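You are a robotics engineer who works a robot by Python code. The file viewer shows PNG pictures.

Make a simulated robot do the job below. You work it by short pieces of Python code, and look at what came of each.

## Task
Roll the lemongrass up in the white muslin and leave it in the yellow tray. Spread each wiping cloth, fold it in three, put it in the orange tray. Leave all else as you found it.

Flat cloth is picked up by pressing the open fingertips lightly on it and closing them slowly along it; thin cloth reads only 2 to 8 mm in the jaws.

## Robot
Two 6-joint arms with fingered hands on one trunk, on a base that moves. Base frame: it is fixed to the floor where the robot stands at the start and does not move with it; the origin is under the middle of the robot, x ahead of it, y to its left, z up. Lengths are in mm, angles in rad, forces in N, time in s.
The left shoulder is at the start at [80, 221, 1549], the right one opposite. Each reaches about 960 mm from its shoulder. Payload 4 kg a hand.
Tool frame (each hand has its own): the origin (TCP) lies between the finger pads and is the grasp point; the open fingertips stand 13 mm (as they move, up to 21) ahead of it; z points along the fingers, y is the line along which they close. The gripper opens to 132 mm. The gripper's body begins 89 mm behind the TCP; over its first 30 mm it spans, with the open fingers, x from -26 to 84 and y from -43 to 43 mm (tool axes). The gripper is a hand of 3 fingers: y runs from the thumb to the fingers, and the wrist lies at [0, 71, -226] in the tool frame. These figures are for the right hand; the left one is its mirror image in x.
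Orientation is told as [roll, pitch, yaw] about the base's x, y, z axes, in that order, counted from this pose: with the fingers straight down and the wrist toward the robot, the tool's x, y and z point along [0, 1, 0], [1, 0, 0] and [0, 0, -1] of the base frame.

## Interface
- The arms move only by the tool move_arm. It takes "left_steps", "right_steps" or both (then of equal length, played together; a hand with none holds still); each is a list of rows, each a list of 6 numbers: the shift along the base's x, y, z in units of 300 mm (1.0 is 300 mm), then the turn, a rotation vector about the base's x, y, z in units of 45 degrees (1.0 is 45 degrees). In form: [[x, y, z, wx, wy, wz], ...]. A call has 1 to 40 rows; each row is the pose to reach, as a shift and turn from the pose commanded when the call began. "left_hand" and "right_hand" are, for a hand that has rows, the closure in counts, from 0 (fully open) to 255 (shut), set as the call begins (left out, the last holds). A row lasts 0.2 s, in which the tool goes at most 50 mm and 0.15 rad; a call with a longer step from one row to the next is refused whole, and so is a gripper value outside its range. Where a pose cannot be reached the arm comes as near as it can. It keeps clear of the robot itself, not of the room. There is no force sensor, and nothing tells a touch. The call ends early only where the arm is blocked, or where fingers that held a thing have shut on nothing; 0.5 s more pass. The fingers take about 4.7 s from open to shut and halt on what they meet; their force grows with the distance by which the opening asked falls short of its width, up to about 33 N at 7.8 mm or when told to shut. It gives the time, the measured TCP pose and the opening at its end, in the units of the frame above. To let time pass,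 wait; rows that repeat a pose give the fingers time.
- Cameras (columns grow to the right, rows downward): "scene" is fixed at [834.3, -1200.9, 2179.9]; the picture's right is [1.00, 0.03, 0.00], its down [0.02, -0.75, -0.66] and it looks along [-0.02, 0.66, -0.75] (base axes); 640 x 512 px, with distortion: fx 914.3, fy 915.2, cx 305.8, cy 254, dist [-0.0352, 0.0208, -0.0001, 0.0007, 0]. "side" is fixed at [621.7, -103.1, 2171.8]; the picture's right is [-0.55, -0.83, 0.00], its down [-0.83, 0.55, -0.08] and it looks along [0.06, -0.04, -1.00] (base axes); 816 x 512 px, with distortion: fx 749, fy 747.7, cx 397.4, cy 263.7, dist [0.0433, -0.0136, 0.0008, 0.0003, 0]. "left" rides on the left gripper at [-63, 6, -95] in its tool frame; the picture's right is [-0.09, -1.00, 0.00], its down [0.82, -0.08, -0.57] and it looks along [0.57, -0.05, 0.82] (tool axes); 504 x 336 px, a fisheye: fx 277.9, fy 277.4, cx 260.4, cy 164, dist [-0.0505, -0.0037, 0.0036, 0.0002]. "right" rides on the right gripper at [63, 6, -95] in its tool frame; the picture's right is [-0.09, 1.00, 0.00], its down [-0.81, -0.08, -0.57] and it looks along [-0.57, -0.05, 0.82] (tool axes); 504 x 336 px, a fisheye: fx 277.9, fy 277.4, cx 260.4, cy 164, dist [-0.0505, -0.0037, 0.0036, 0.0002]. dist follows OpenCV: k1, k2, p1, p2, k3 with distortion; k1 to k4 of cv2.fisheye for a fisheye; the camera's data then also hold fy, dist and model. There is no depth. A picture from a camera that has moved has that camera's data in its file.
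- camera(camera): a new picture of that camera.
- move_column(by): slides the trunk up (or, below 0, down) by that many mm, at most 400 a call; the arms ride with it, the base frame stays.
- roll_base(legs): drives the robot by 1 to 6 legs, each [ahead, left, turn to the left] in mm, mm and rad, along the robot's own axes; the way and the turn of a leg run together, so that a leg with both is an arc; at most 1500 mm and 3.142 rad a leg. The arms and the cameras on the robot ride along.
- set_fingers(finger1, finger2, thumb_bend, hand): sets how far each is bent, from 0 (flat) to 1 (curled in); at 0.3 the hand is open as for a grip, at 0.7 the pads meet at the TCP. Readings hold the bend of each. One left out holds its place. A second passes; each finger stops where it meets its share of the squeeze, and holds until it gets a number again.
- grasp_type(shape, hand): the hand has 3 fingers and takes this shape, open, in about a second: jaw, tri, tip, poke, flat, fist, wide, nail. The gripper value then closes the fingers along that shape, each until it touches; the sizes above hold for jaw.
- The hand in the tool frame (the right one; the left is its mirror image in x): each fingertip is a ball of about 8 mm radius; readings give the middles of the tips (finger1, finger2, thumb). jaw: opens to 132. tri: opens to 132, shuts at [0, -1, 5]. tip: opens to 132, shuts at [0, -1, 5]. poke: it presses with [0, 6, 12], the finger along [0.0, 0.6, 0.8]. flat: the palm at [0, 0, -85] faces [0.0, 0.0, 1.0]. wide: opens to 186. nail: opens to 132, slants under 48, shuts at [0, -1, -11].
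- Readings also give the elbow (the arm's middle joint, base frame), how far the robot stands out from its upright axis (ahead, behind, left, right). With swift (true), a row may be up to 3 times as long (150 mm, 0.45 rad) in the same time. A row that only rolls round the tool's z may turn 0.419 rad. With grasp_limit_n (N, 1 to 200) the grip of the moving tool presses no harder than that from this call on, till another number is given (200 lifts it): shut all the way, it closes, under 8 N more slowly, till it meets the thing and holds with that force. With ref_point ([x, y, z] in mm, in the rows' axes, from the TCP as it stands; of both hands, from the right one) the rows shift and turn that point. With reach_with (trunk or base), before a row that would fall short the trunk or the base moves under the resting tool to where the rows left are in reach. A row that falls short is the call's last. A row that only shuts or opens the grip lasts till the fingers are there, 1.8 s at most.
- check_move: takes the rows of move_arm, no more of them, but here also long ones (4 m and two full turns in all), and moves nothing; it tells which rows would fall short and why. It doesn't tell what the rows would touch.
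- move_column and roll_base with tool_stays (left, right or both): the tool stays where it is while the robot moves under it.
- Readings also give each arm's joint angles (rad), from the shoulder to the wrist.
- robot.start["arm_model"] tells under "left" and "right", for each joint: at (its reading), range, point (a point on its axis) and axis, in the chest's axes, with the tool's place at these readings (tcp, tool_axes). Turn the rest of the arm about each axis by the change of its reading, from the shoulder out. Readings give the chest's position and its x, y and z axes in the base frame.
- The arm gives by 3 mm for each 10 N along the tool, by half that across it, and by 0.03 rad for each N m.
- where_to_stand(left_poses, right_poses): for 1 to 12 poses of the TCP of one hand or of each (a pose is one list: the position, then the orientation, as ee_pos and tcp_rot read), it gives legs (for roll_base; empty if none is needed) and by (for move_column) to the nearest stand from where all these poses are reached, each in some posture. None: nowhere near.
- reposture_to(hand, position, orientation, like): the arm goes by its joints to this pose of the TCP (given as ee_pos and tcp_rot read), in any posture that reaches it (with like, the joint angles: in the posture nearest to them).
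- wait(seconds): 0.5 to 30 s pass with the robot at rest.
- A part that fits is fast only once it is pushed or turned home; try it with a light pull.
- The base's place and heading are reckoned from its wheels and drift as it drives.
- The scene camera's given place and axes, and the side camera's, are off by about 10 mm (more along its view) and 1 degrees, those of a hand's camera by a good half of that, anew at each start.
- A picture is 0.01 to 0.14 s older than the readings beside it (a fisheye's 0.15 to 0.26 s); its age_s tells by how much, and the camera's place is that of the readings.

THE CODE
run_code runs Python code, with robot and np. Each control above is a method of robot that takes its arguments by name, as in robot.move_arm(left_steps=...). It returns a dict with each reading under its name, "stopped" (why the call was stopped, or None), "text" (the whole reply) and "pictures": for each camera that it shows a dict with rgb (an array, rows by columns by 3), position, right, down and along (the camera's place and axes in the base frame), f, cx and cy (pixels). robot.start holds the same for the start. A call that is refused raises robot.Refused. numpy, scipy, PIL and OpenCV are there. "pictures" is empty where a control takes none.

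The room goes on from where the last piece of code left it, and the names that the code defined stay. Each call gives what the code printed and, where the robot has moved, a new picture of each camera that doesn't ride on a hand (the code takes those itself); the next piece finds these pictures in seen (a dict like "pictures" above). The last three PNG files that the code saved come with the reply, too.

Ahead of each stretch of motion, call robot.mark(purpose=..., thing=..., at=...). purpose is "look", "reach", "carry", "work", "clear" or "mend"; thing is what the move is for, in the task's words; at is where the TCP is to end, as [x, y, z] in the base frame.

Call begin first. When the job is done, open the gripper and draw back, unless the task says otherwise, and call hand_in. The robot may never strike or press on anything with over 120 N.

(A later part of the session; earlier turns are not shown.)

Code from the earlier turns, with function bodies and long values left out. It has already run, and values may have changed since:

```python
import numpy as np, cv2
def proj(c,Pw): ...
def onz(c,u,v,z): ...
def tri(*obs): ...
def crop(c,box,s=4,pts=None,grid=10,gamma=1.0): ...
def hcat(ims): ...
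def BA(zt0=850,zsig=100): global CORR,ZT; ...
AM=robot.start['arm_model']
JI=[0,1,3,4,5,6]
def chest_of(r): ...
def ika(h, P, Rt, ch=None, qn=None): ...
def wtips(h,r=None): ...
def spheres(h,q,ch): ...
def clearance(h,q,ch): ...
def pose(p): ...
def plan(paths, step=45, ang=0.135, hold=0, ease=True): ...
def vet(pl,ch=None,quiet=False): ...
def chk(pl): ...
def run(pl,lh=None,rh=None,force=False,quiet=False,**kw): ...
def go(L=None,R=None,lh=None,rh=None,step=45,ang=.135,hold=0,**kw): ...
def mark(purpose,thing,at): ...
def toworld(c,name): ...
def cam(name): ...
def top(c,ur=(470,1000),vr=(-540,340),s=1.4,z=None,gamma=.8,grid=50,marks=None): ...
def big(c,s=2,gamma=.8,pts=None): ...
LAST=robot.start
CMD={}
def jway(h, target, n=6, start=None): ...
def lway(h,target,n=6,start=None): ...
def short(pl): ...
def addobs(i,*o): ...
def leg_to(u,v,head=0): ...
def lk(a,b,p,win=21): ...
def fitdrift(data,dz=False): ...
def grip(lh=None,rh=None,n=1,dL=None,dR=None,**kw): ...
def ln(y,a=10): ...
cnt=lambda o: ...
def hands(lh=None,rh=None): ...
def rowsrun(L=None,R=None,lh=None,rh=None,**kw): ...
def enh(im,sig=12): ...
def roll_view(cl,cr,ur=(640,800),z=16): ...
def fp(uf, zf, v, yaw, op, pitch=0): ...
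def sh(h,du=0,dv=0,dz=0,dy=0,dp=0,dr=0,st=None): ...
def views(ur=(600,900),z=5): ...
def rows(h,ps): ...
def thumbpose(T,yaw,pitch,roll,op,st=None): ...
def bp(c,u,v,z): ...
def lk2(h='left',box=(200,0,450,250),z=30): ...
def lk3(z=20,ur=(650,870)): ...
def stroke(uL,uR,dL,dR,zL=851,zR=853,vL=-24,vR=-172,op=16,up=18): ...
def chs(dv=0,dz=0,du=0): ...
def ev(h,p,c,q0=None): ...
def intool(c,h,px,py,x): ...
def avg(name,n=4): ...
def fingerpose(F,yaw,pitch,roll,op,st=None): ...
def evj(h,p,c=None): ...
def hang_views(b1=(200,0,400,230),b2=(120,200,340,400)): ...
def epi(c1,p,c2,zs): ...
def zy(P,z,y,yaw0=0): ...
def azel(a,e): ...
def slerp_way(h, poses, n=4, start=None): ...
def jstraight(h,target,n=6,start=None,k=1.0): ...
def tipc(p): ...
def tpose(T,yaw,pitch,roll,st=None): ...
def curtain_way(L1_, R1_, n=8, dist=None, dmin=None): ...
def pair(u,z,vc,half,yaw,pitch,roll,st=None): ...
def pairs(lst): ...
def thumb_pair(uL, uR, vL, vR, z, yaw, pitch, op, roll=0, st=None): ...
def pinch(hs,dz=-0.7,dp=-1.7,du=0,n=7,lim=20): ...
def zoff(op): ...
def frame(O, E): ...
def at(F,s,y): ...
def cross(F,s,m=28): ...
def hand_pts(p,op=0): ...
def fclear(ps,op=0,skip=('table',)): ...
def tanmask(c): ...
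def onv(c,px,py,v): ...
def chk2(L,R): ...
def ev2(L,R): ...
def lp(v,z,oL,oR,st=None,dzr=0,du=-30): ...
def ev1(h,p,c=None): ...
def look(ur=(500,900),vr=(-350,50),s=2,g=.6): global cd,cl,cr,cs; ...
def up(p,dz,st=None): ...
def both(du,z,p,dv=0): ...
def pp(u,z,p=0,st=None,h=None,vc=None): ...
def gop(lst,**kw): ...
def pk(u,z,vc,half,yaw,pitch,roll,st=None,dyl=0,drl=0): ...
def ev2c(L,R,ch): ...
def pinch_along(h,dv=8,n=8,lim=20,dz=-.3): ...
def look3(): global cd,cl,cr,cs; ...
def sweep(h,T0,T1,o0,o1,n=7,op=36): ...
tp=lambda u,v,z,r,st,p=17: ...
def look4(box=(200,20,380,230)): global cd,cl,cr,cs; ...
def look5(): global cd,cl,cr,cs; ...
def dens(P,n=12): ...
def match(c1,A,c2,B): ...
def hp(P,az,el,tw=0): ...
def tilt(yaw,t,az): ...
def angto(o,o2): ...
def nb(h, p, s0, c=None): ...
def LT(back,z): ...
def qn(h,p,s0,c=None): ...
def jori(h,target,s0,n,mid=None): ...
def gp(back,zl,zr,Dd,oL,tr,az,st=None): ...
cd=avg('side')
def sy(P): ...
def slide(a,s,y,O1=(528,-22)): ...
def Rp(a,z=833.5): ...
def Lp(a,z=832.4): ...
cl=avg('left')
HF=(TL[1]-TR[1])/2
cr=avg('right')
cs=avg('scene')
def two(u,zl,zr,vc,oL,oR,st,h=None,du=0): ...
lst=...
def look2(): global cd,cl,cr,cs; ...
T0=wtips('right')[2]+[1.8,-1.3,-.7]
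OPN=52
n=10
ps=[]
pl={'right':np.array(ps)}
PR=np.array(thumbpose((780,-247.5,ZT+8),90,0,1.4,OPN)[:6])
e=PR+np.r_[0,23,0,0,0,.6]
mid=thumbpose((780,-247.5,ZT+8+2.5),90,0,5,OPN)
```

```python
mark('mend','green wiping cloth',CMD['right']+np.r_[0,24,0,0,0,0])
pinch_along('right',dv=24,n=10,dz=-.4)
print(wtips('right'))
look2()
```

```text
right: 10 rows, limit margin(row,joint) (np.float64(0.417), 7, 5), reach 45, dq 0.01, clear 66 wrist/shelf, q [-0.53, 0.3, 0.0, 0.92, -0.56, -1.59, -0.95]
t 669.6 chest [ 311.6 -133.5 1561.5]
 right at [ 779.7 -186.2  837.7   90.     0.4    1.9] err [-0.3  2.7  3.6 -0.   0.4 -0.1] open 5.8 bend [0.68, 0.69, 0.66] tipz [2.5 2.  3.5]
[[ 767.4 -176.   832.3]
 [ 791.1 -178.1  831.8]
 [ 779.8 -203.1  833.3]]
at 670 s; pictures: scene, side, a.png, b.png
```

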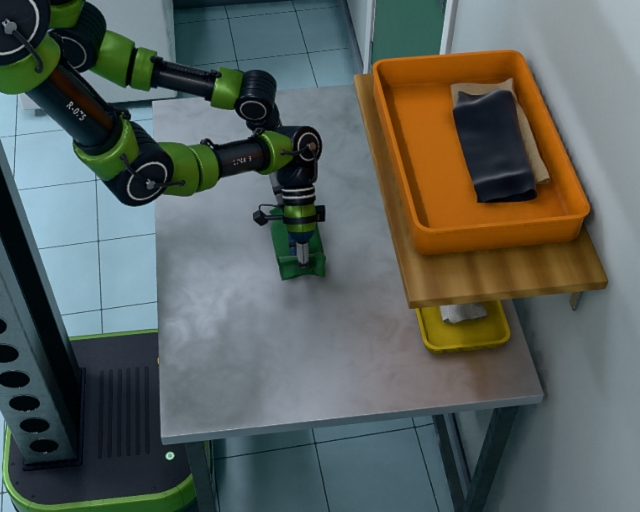

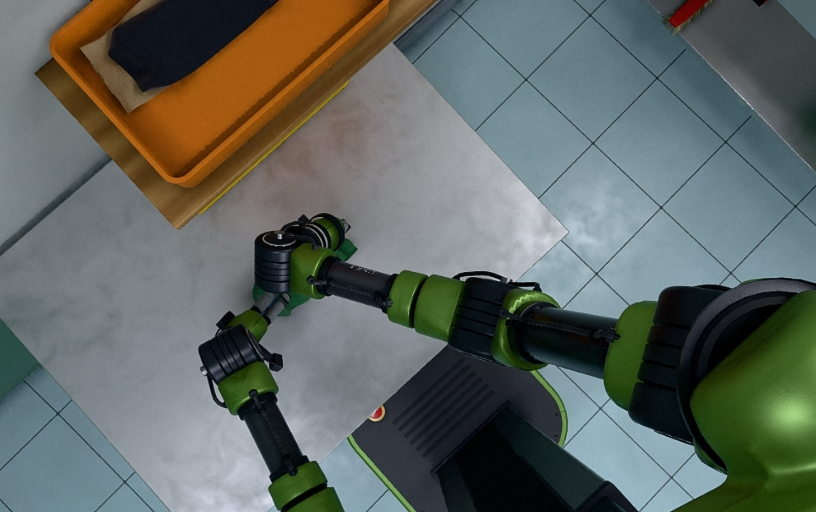

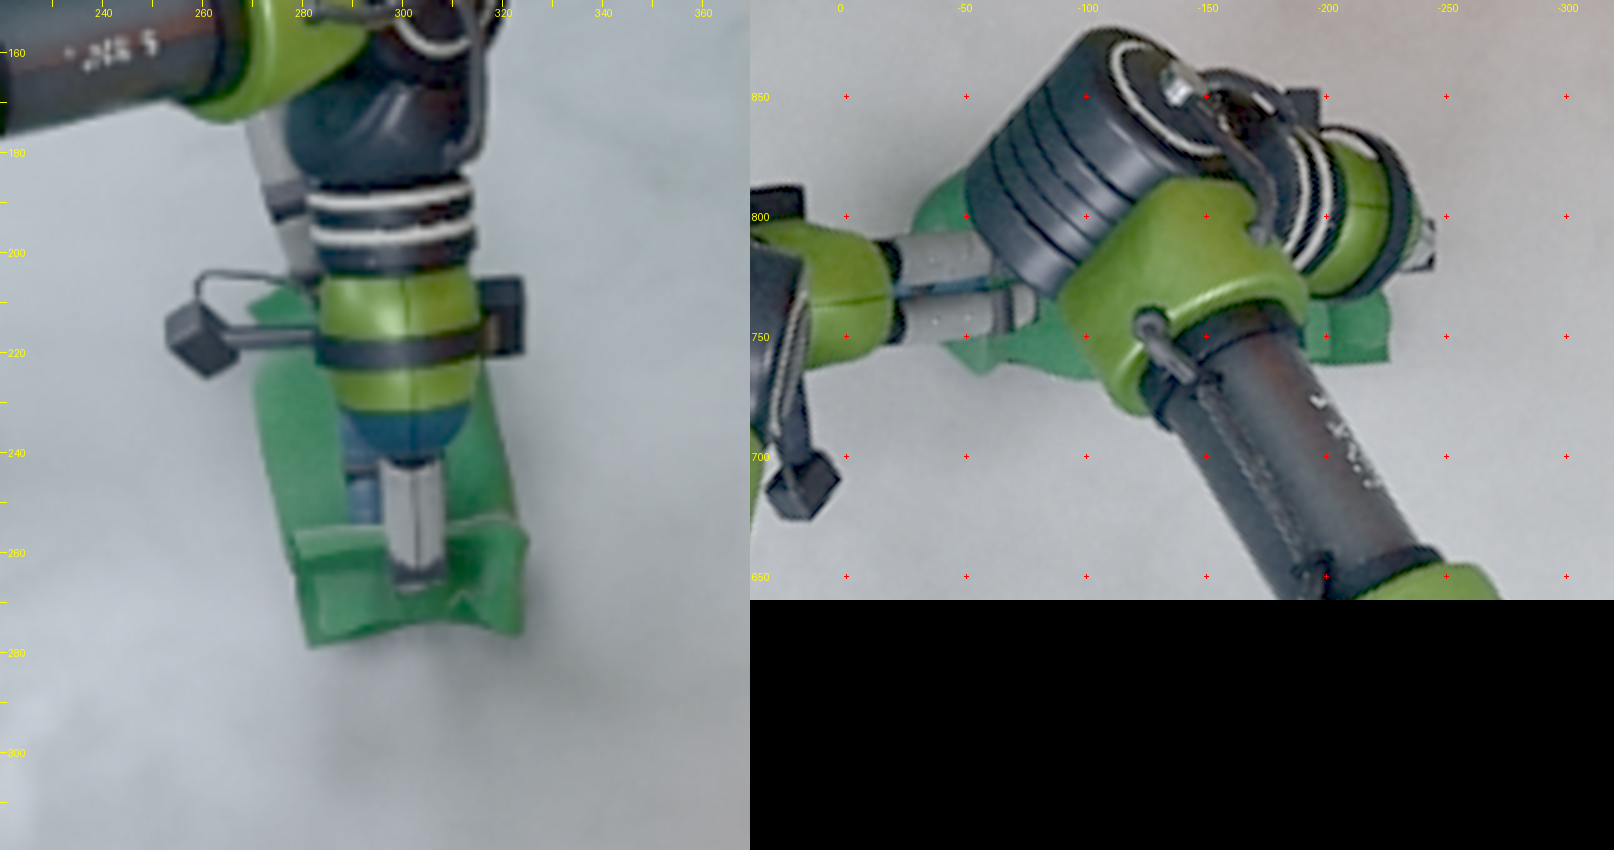

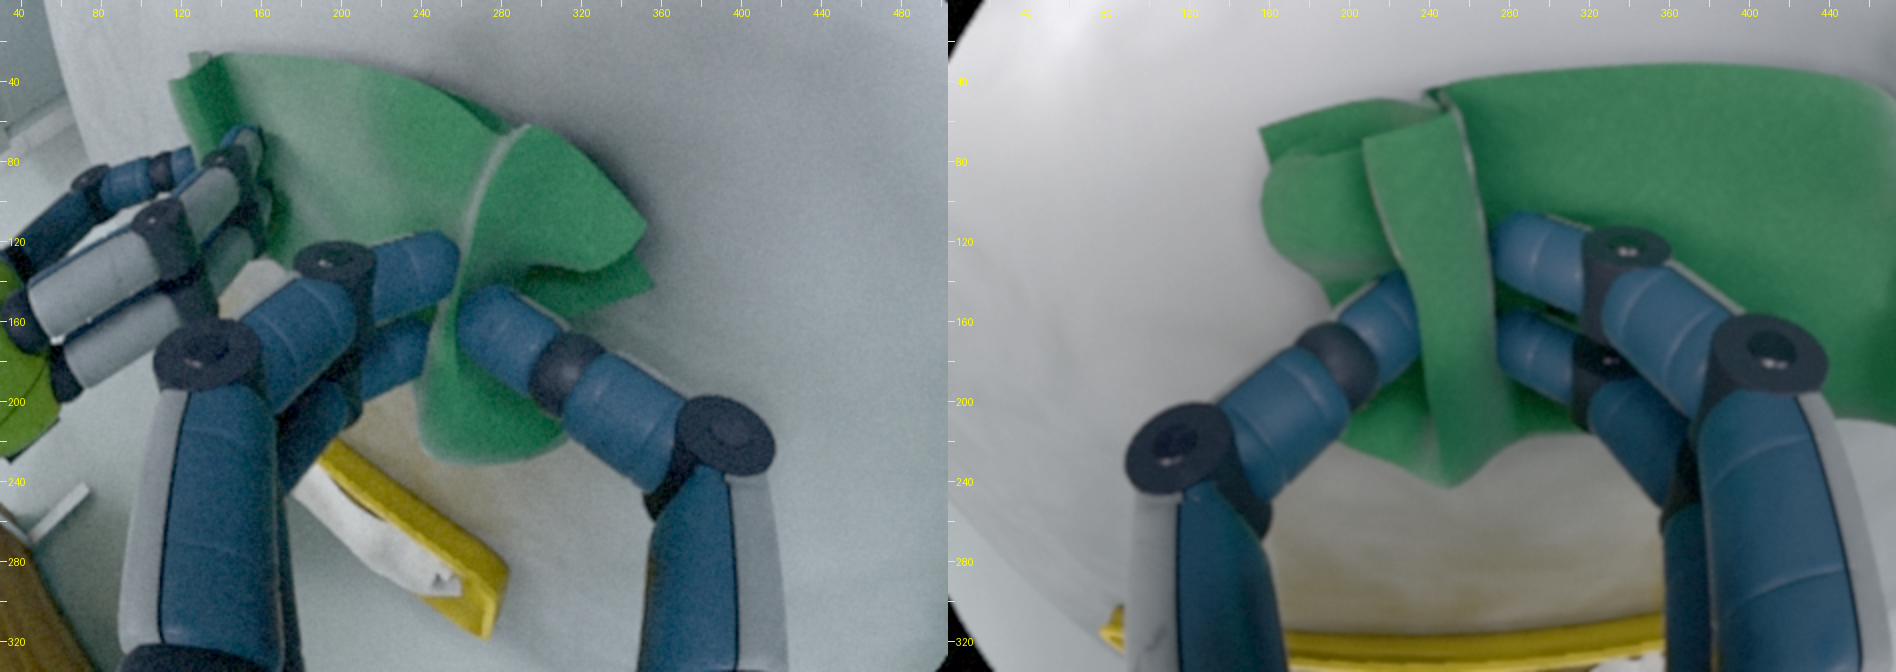

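```python
TL,TR=tipc(CMD['left']),tipc(CMD['right']);print(TL,TR)
vc0=(TL[1]+TR[1])/2;HF=(TL[1]-TR[1])/2;print(vc0,HF)
lst=[two(778,854,846,vc0,(-92,12,-37),(90.5,3,8),9,du=3),two(768,882,880,vc0-4,(-93,12,-32),(92,8,18),16,du=1),two(750,935,935,vc0-18,(-95,13,-26),(95,13,25),24)]
pl=plan({'left':[x for x,y in lst],'right':[y for x,y in lst]},step=35);vet(pl)
mark('carry','green wiping cloth',(975,-280,1185))
gop(lst)
look2()
```

```text
[775.  -65.9 846. ] [ 780.  -188.7  829.1]
-127.28399071952079 61.41182982875752
left: 7 rows, limit margin(row,joint) (np.float64(0.516), 6, 5), reach 121, dq 0.08, clear 75 palm/table, q [-0.42, -0.13, 0.0, 1.76, -0.34, -1.49, -1.14]
right: 7 rows, limit margin(row,joint) (np.float64(0.422), 0, 5), reach 62, dq 0.15, clear 67 wrist/shelf, q [-0.36, -0.15, 0.0, 1.77, -0.34, -1.48, -1.2]
arm-arm 26
left: 7 rows, limit margin(row,joint) (np.float64(0.516), 6, 5), reach 121, dq 0.08, clear 75 palm/table, q [-0.42, -0.13, 0.0, 1.76, -0.34, -1.49, -1.14]
right: 7 rows, limit margin(row,joint) (np.float64(0.422), 0, 5), reach 62, dq 0.15, clear 67 wrist/shelf, q [-0.36, -0.15, 0.0, 1.77, -0.34, -1.48, -1.2]
arm-arm 26
t 672.3 chest [ 311.4 -134.8 1561.4]
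 left at [747.6 -82.  940.  -94.8  13.1 -26.2] err [-1.3 -0.3  0.6  0.2  0.1 -0.2] open 10.8 bend [0.7, 0.67, 0.68] tipz [107.4 113.7 107.7]
 right at [ 746.9 -208.   940.5   95.2   12.9   24.8] err [-2.1  0.7  1.1  0.2 -0.1 -0.2] open 6.2 bend [0.71, 0.71, 0.66] tipz [105.  111.9 104.2]
at 672 s; pictures: scene, side, a.png, b.png
```

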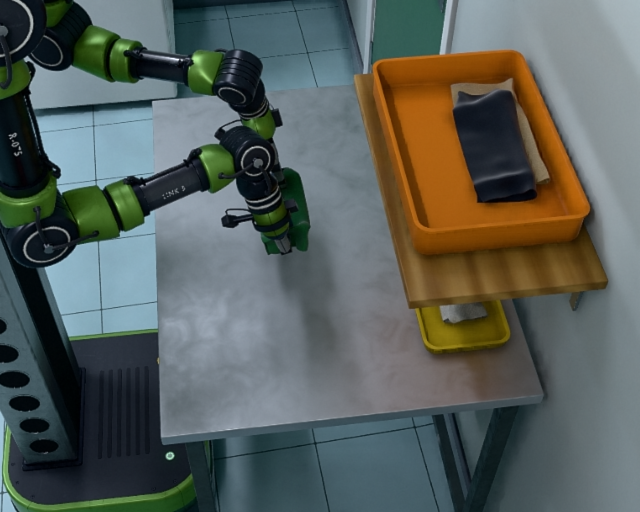

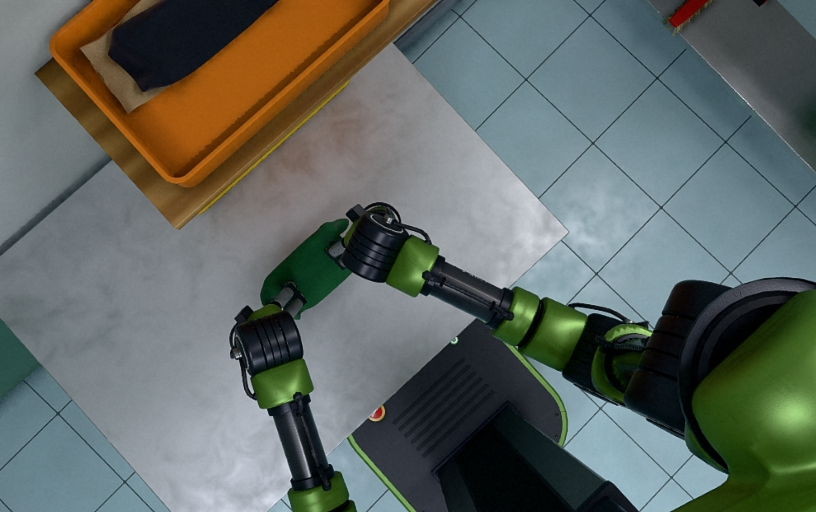

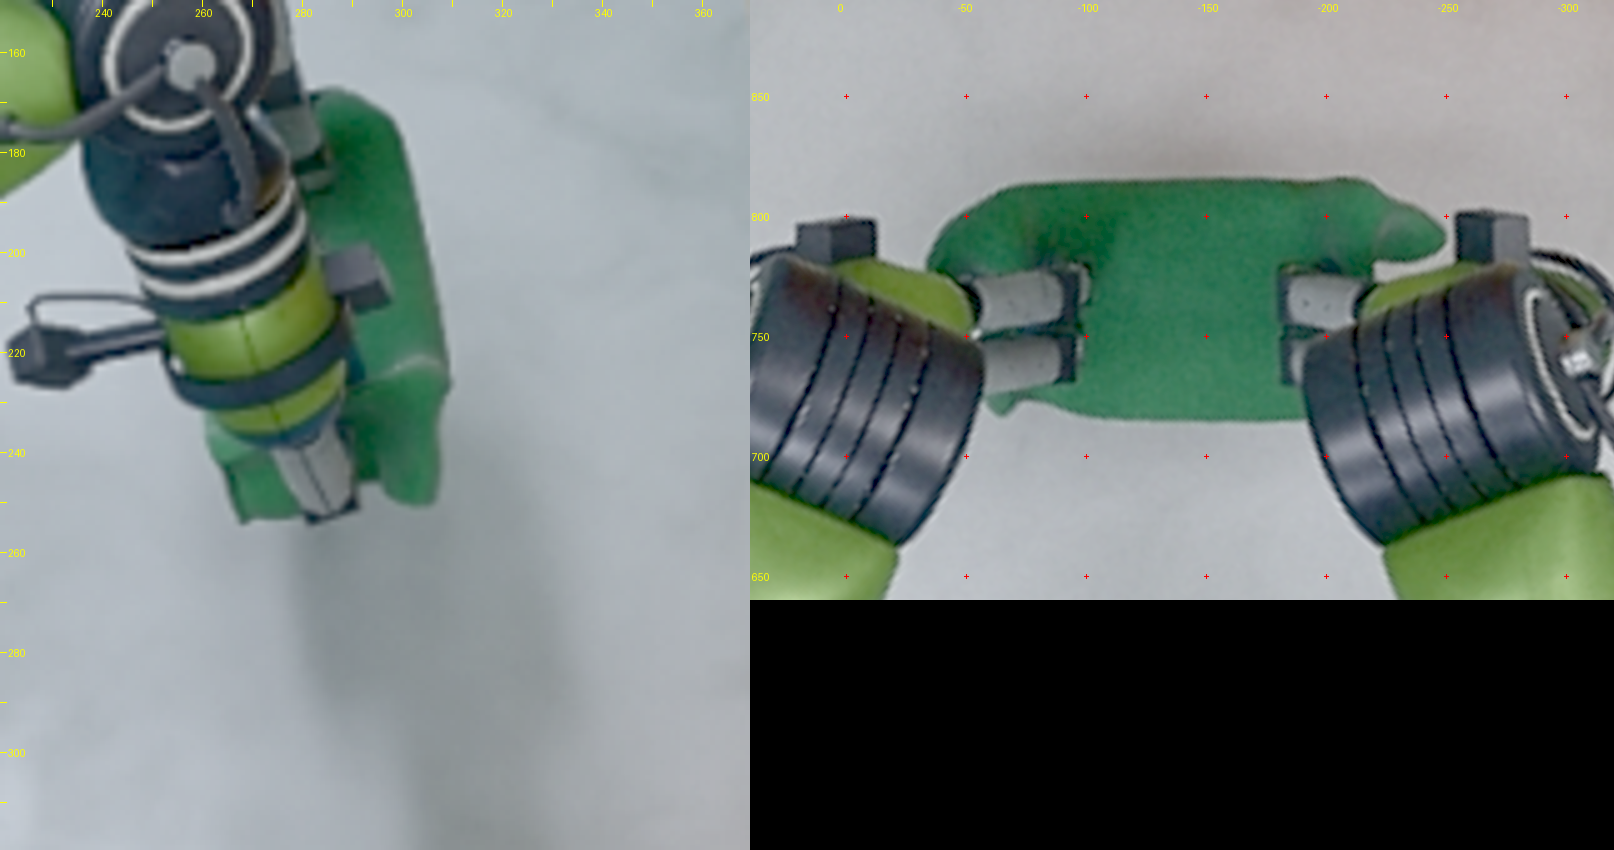

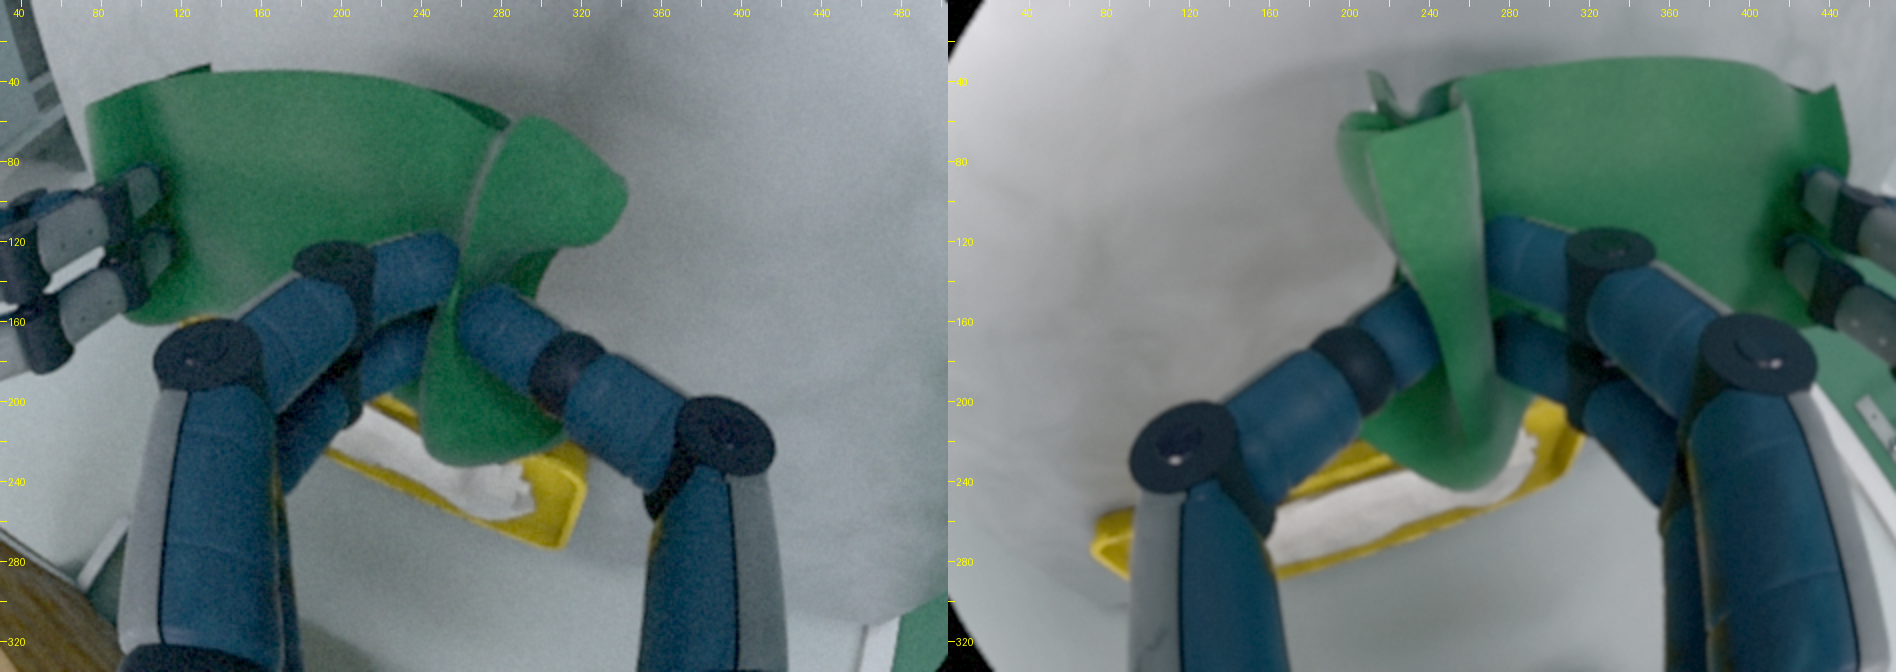

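```python
cr=avg('right');cs=avg('scene');cl=avg('left');cd=avg('side')
print('R tips',wtips('right').round().tolist(),'L tips',wtips('left').round().tolist())
print('near corner',tri((cs,268,254.3),(cr,209.5,34)),tri((cs,268,254.3),(cl,134,31)),tri((cr,209.5,34),(cl,134,31)))
q=proj(cd,[[790,-249,ZT+1]])[0];print('far corner',tri((cs,305,250.5),(cd,*q)))
hcat([crop(cs,(245,215,325,270),11,gamma=.7),crop(cr,(170,20,300,130),6,gamma=.7)]).save('a.png')
hcat([crop(cl,(220,40,370,250),4,gamma=.7),crop(cr,(380,20,480,180),5,gamma=.7),crop(cl,(60,20,160,180),5,gamma=.7)]).save('b.png')
```

```text
R tips [[736.0, -200.0, 935.0], [759.0, -199.0, 942.0], [749.0, -218.0, 934.0]] L tips [[736.0, -91.0, 937.0], [759.0, -96.0, 944.0], [748.0, -76.0, 938.0]]
near corner (array([ 715.6, -213.5,  882.2]), [1.4, 1.4]) (array([ 716. , -214.4,  884.3]), [0.7, 0.7]) (array([ 714.5, -214.6,  883.8]), [0.8, 0.8])
far corner (array([ 778.9, -244.9,  920.7]), [2.8, 2.8])
at 672 s; pictures: a.png, b.png
```

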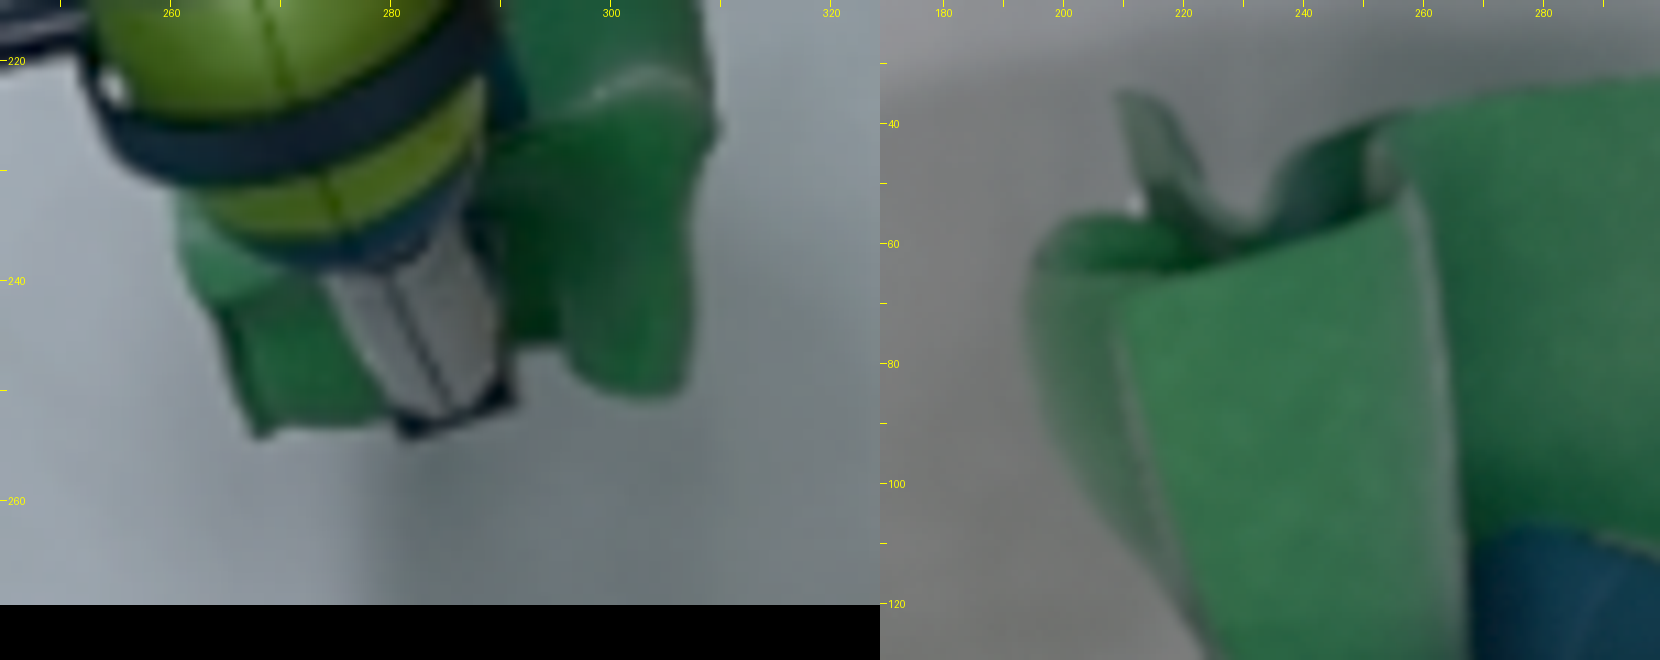

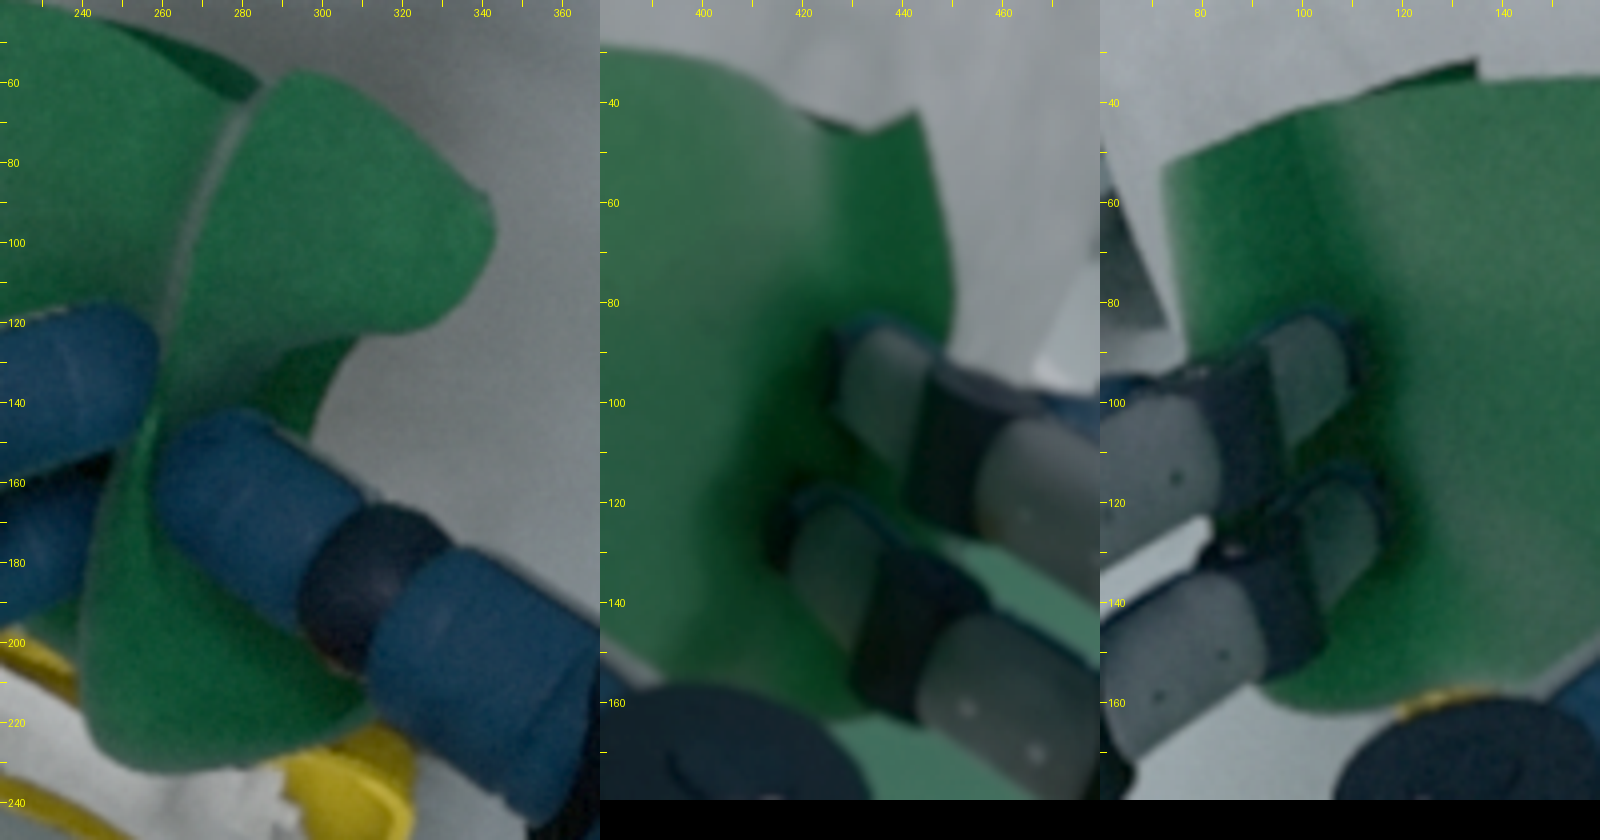

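```python
def evp(L,R,opL=10,opR=6):
    ch=chest_of(LAST);o=[];qs={}
    for h,p,op in (('left',L,opL),('right',R,opR)):
        if p is None: continue
        p=np.array(p[:6],float);q,mg,rs=ika(h,*pose(p),ch,np.array(LAST[h+'_joint angles']));qs[h]=q
        rg=np.array(AM[h]['range']);j=JI[int(np.argmin(np.minimum(q-rg[:,0],rg[:,1]-q)[JI]))]
        c=clearance(h,q,ch);f=fclear([p],op,skip=('table','shelf'))
        o.append(f'{h[0]} mg {mg:.2f}(j{j}) reach {rs:.0f} cl {c[0]:.0f} {c[1]} f {f[0]:.0f} {f[1]}')
    if len(qs)==2:o.append('aa %.0f'%min(np.linalg.norm(a[0]-b[0])-a[1]-b[1] for a in spheres('left',qs['left'],ch) for b in spheres('right',qs['right'],ch)))
    return ' | '.join(o)
for (u,zl,zr,vc) in ((970,1250,1228,-322),(977,1205,1180,-280)):
    for oL,oR in (((-92,16,-24),(92,16,24)),((-92,16,-32),(92,16,14)),((-95,18,-32),(95,18,14)),((-100,20,-32),(100,20,14)),((-92,16,-36),(92,16,8))):
        print(u,zr,oL,oR,evp(*two(u,zl,zr,vc,oL,oR,None)))
for o in ((-92,16,-20),(-92,16,-10),(-92,16,0),(-95,20,0),(-95,20,8)):
    print(o,evp(tpose((977,-222,1182),*o),None))
```

```text
970 1228 (-92, 16, -24) (92, 16, 24) l mg -0.01(j5) reach 109 cl 87 palm/o_front f 38 o_front | r mg 0.06(j5) reach 191 cl 66 palm/o_front f 28 o_front | aa 39
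970 1228 (-92, 16, -32) (92, 16, 14) l mg 0.03(j5) reach 124 cl 80 palm/o_front f 39 o_front | r mg 0.07(j5) reach 193 cl 71 cam/o_front f 28 o_front | aa 31
970 1228 (-95, 18, -32) (95, 18, 14) l mg 0.08(j5) reach 133 cl 78 cam/o_front f 38 o_front | r mg 0.12(j5) reach 204 cl 68 cam/o_front f 28 o_front | aa 30
970 1228 (-100, 20, -32) (100, 20, 14) l mg 0.14(j5) reach 143 cl 72 cam/o_front f 36 o_front | r mg 0.20(j5) reach 216 cl 65 cam/o_front f 27 o_front | aa 30
970 1228 (-92, 16, -36) (92, 16, 8) l mg 0.06(j5) reach 131 cl 75 palm/o_front f 39 o_front | r mg 0.09(j5) reach 192 cl 73 cam/o_front f 28 o_front | aa 24
977 1180 (-92, 16, -24) (92, 16, 24) l mg 0.07(j5) reach 116 cl 42 cam/o_front f 29 o_front | r mg 0.15(j5) reach 175 cl 20 cam/o_front f 25 o_front | aa 38
977 1180 (-92, 16, -32) (92, 16, 14) l mg 0.11(j5) reach 128 cl 37 cam/o_front f 27 o_left | r mg 0.15(j5) reach 175 cl 24 cam/o_front f 23 o_front | aa 31
977 1180 (-95, 18, -32) (95, 18, 14) l mg 0.16(j5) reach 137 cl 33 cam/o_front f 27 o_front | r mg 0.20(j5) reach 185 cl 22 cam/o_front f 18 o_front | aa 30
977 1180 (-100, 20, -32) (100, 20, 14) l mg 0.23(j5) reach 148 cl 29 cam/o_front f 22 o_front | r mg 0.28(j5) reach 196 cl 20 cam/o_front f 12 o_front | aa 29
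977 1180 (-92, 16, -36) (92, 16, 8) l mg 0.14(j5) reach 133 cl 33 palm/o_front f 25 o_left | r mg 0.15(j5) reach 172 cl 26 cam/o_front f 21 o_front | aa 23
(-92, 16, -20) l mg 0.10(j5) reach 101 cl 24 cam/o_front f 25 o_front
(-92, 16, -10) l mg 0.07(j5) reach 79 cl 27 cam/o_front f 23 o_front
(-92, 16, 0) l mg 0.04(j5) reach 54 cl 28 cam/o_front f 20 o_front
(-95, 20, 0) l mg 0.09(j5) reach 67 cl 25 cam/o_front f 14 o_front
(-95, 20, 8) l mg 0.07(j5) reach 44 cl 24 cam/o_front f 13 o_front
at 672 s; pictures: none, as the robot has not moved
```

```python
lst=[pk(752,1090,-190,HF,104,22,25),pk(795,1203,-235,HF,112,30,26),pk(828,1296,-265,HF,114,35,28),pk(905,1322,-298,HF,112,33,28),pk(958,1292,-318,HF,107,26,26,28),two(969,1252,1232,-324,(-101,21,-31),(101,21,17),20,h=60.5)]
pl=plan({'left':[x for x,y in lst],'right':[y for x,y in lst]},step=38);print(vet(pl),short(pl))
print(fclear(pl['left'],10),fclear(pl['right'],6))
```

```text
left: 19 rows, limit margin(row,joint) (np.float64(0.116), 11, 5), reach 145, dq 0.13, clear 74 cam/o_front, q [-0.54, 0.69, 0.0, 1.5, -0.4, -1.86, -1.23]
right: 19 rows, limit margin(row,joint) (np.float64(0.051), 9, 3), reach 222, dq 0.12, clear 66 cam/o_front, q [0.06, 0.49, 0.0, 1.83, -0.39, -1.8, -1.86]
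arm-arm 35
True False
(np.float64(36.19112069066056), 'o_front') (np.float64(26.190300398942192), 'o_front')
at 672 s; pictures: scene, side
```

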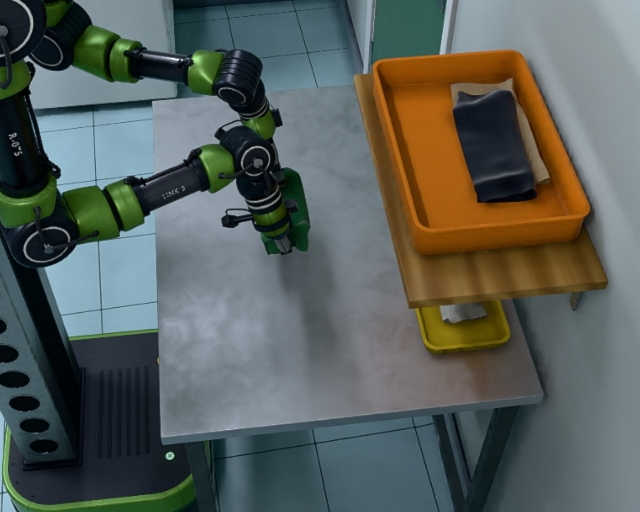

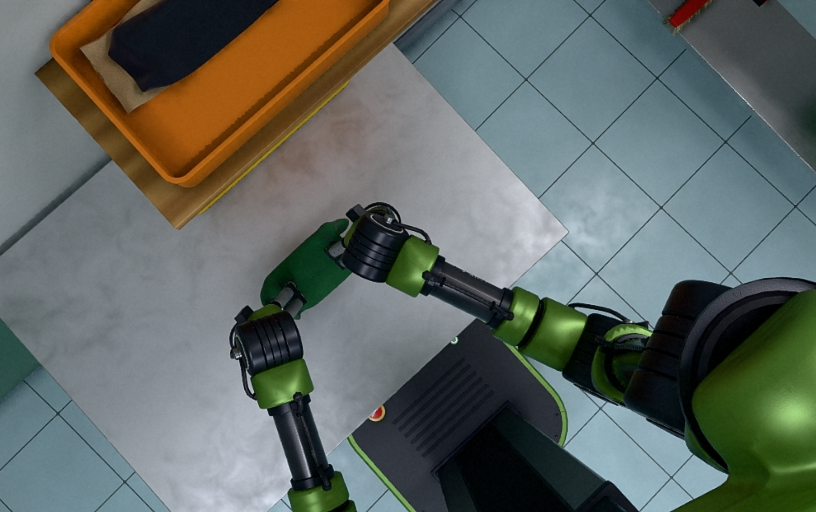

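```python
mark('carry','green wiping cloth',lst[-1][1])
run(pl)
def look3(g=.6):
    global cs,cd,cl,cr
    cs=cam('scene');cd=cam('side');cl=cam('left');cr=cam('right')
    hcat([crop(cs,(360,40,600,270),4,gamma=g),top(cd,(890,1180),(-500,-80),2,z=1170,gamma=g)]).save('a.png')
    hcat([crop(cl,(30,0,504,336),2,grid=20,gamma=g),crop(cr,(0,0,474,336),2,grid=20,gamma=g)]).save('b.png')
look3()
```

```text
left: 19 rows, limit margin(row,joint) (np.float64(0.116), 11, 5), reach 145, dq 0.13, clear 74 cam/o_front, q [-0.54, 0.69, 0.0, 1.5, -0.4, -1.86, -1.23]
right: 19 rows, limit margin(row,joint) (np.float64(0.051), 9, 3), reach 222, dq 0.12, clear 66 cam/o_front, q [0.06, 0.49, 0.0, 1.83, -0.39, -1.8, -1.86]
arm-arm 35
t 677.5 chest [ 314.5 -136.2 1561.4]
 left at [ 967.1 -261.4 1256.3 -101.1   21.3  -30.9] err [-0.2 -0.4  0.3 -0.1  0.3  0.1] open 10.6 bend [0.7, 0.67, 0.68] tipz [421.9 432.8 423.8]
 right at [ 965.6 -385.3 1237.6  101.    21.1   16.9] err [-1.7  0.6  1.1 -0.   0.1 -0.1] open 6.2 bend [0.71, 0.71, 0.66] tipz [399.1 409.5 403.4]
at 677 s; pictures: scene, side, a.png, b.png
```

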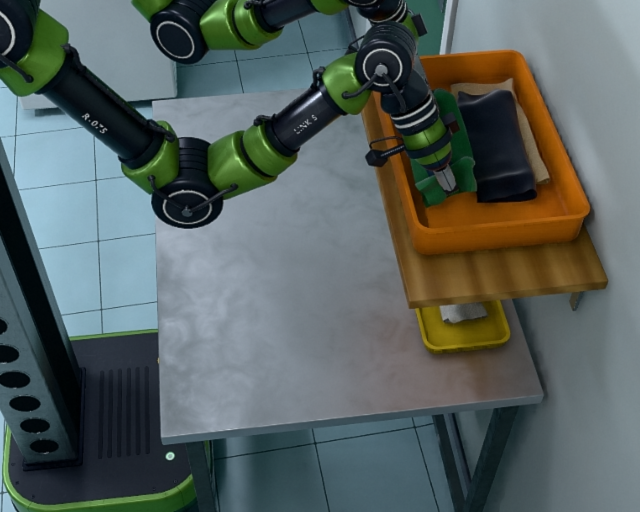

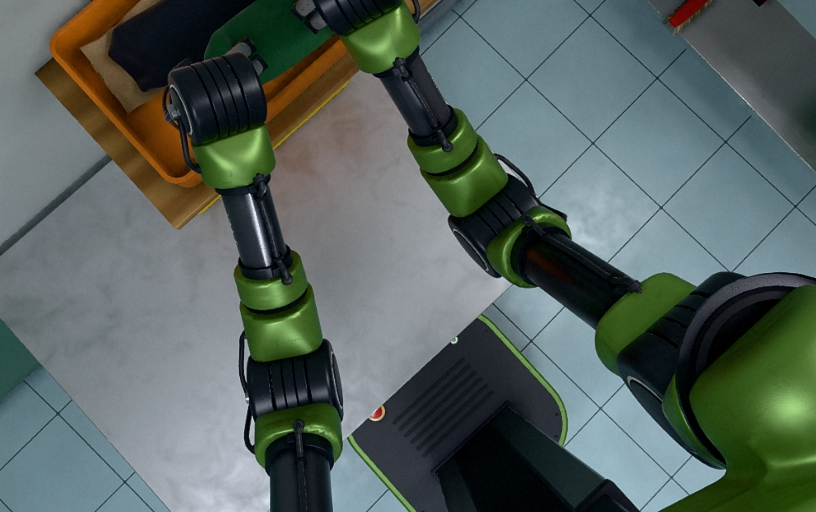

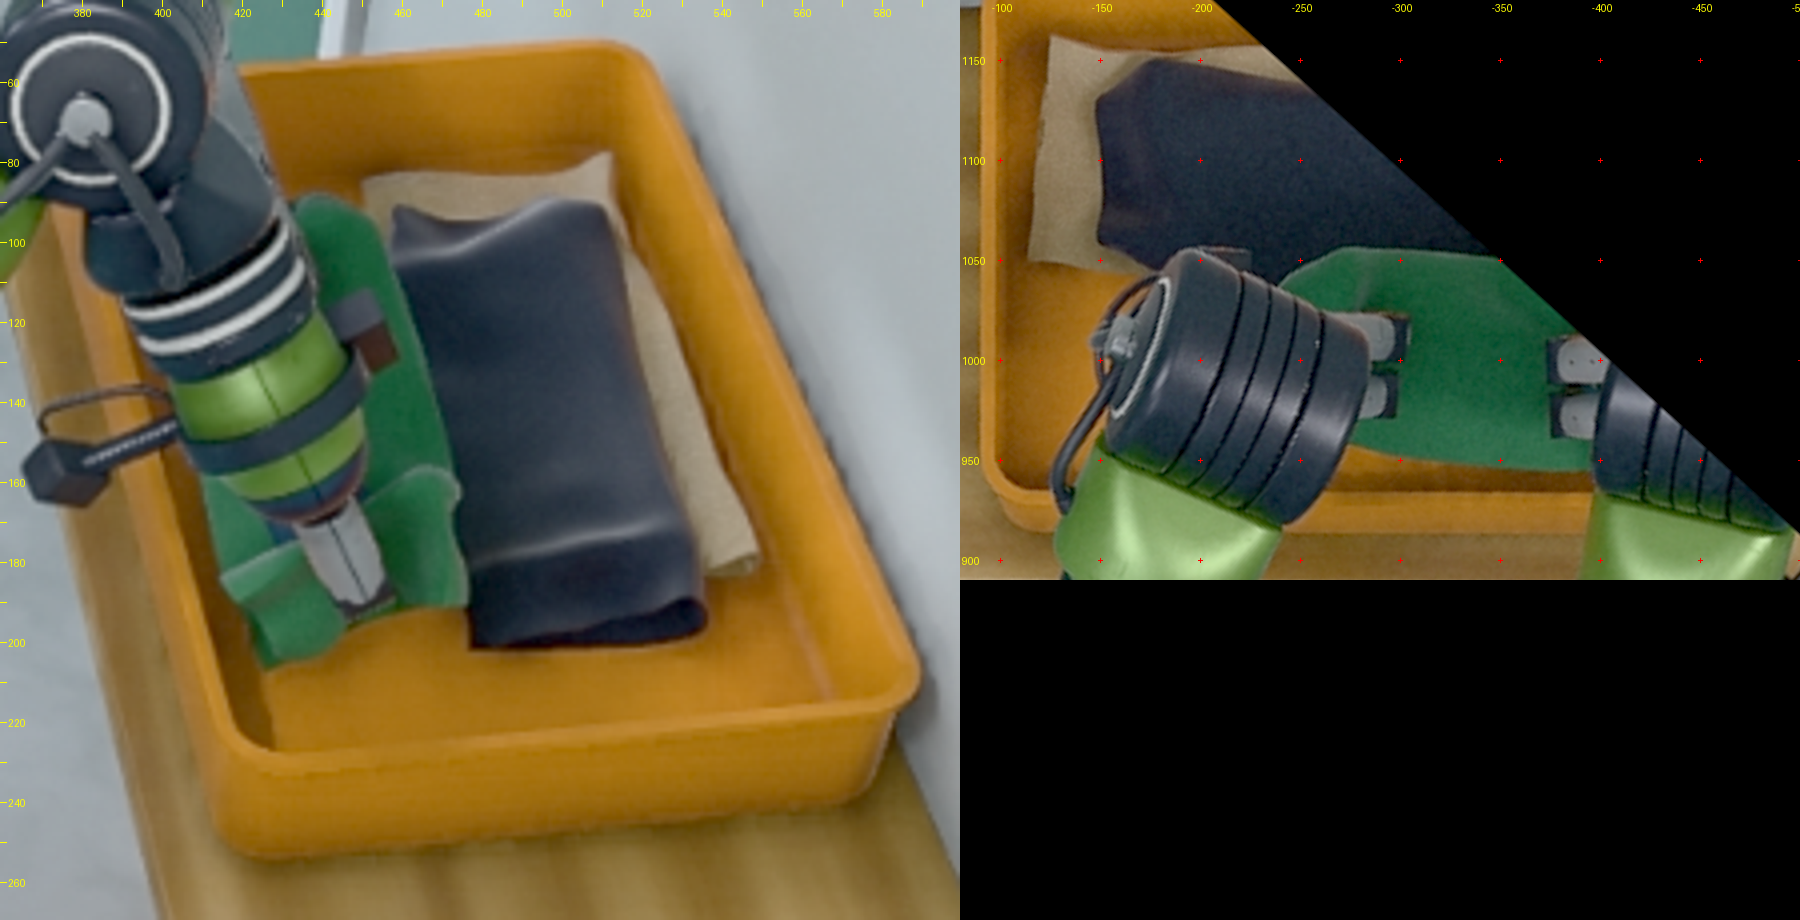

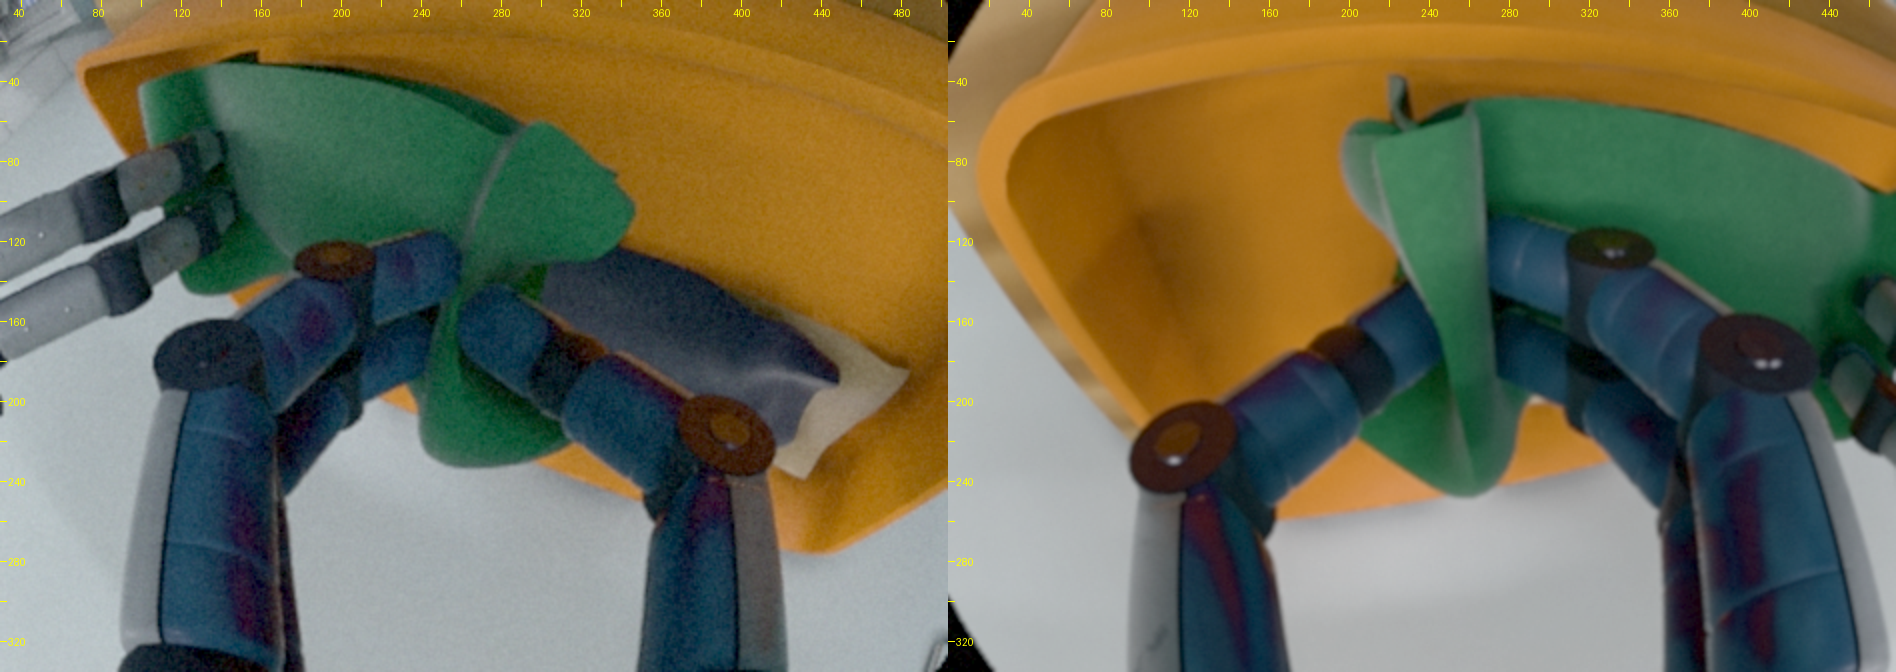

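```python
print('corner',tri((cs,426,207),(cr,222,37)),tri((cs,426,207),(cl,158,25)))
print('front foot',[onz(cs,*p,1166).round() for p in ((428,226),(424,200))],'navy front',[onz(cs,*p,1167).round() for p in ((476.5,201),(470,150),(460,110))])
print('navy front by left cam',[onz(cl,*p,1168).round() for p in ((340,123),(380,135),(400,147),(440,176),(483,185))])
print('rim inner by right cam',[onz(cr,*p,1220).round() for p in ((120,37),(240,29),(360,38))])
lst=[two(972,1232,1208,-310,(-99,20,-32),(99,20,15),12,h=60.5),two(976,1214,1190,-290,(-97,19,-32),(96,18,14),12,h=60.5),two(978,1205,1181,-277,(-95,18,-32),(94,17,14),8,h=60.5)]
pl=plan({'left':[x for x,y in lst],'right':[y for x,y in lst]},step=38);print(vet(pl),short(pl))
print(fclear(pl['left'],10,skip=('table','shelf')),fclear(pl['right'],6,skip=('table','shelf')))
```

```text
corner (array([ 945.8, -396.3, 1174.9]), [1.1, 1.1]) (array([ 945.9, -397.6, 1176.1]), [1.5, 1.5])
front foot [array([ 942., -427., 1166.]), array([ 947., -374., 1166.])] navy front [array([1026., -387., 1167.]), array([1043., -277., 1167.]), array([1050., -181., 1167.])]
navy front by left cam [array([1032., -252., 1168.]), array([1033., -219., 1168.]), array([1039., -200., 1168.]), array([1058., -157., 1168.]), array([1049., -115., 1168.])]
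rim inner by right cam [array([ 916., -436., 1220.]), array([ 917., -398., 1220.]), array([ 918., -352., 1220.])]
left: 7 rows, limit margin(row,joint) (np.float64(0.149), 0, 5), reach 141, dq 0.02, clear 33 cam/o_front, q [-0.44, 0.63, 0.0, 1.48, -0.29, -1.85, -1.21]
right: 7 rows, limit margin(row,joint) (np.float64(0.172), 6, 5), reach 182, dq 0.03, clear 23 cam/o_front, q [-0.07, 0.5, 0.0, 1.67, -0.49, -1.83, -1.68]
arm-arm 28
True False
(np.float64(24.90410846941706), 'o_left') (np.float64(18.246005364441984), 'o_front')
at 677 s; pictures: scene, side
```

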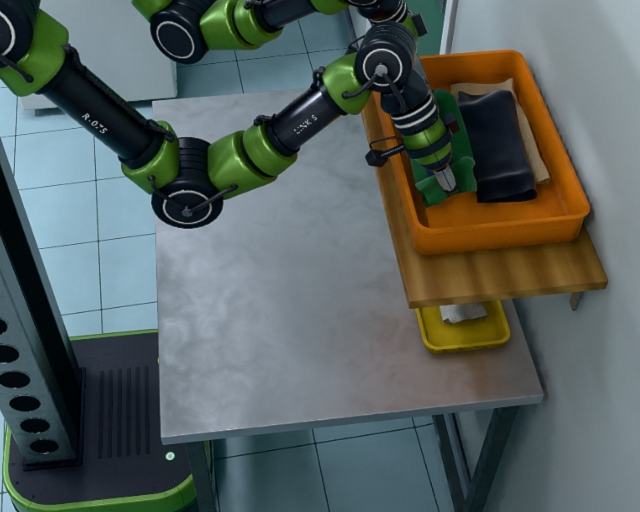

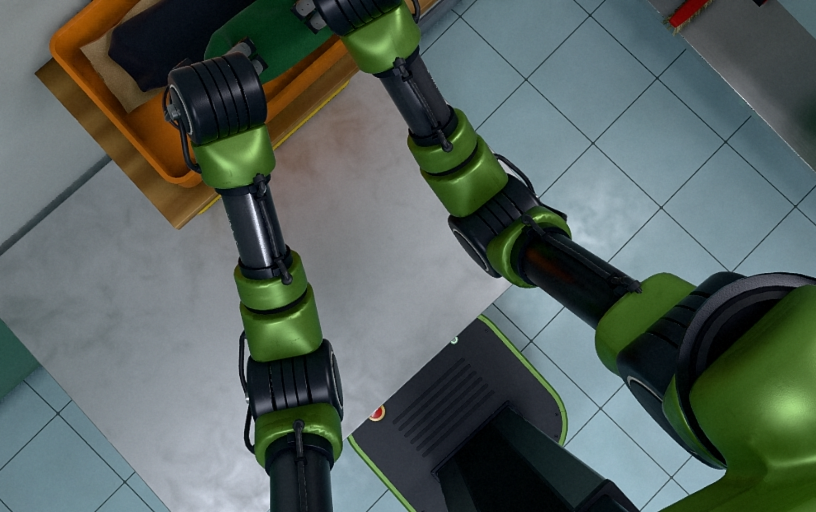

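```python
lst=[two(971,1236,1216,-318,(-99,20,-32),(99,20,15),11,h=60.5),two(976,1220,1197,-298,(-97,19,-32),(96,18,14),11,h=60.5),two(981,1206,1182,-277,(-95,18,-32),(94,16,14),9,h=60.5)]
mark('carry','green wiping cloth',lst[-1][1])
gop(lst)
look3()
```

```text
left: 8 rows, limit margin(row,joint) (np.float64(0.148), 0, 5), reach 138, dq 0.02, clear 32 cam/o_front, q [-0.44, 0.64, 0.0, 1.47, -0.29, -1.85, -1.21]
right: 8 rows, limit margin(row,joint) (np.float64(0.164), 7, 5), reach 176, dq 0.03, clear 24 cam/o_front, q [-0.06, 0.52, 0.0, 1.64, -0.49, -1.84, -1.69]
arm-arm 28
t 679.8 chest [ 314.5 -135.9 1561.4]
 left at [ 979.  -213.8 1210.4  -95.    18.1  -31.9] err [-0.6  0.1  0.4  0.   0.1  0.1] open 10.6 bend [0.7, 0.67, 0.68] tipz [377.7 386.5 377.6]
 right at [ 978.  -337.3 1188.    94.3   16.2   13.8] err [-1.6  1.4  1.3  0.3  0.2 -0.2] open 6.2 bend [0.71, 0.71, 0.66] tipz [350.6 358.4 353.7]
at 680 s; pictures: scene, side, a.png, b.png
```

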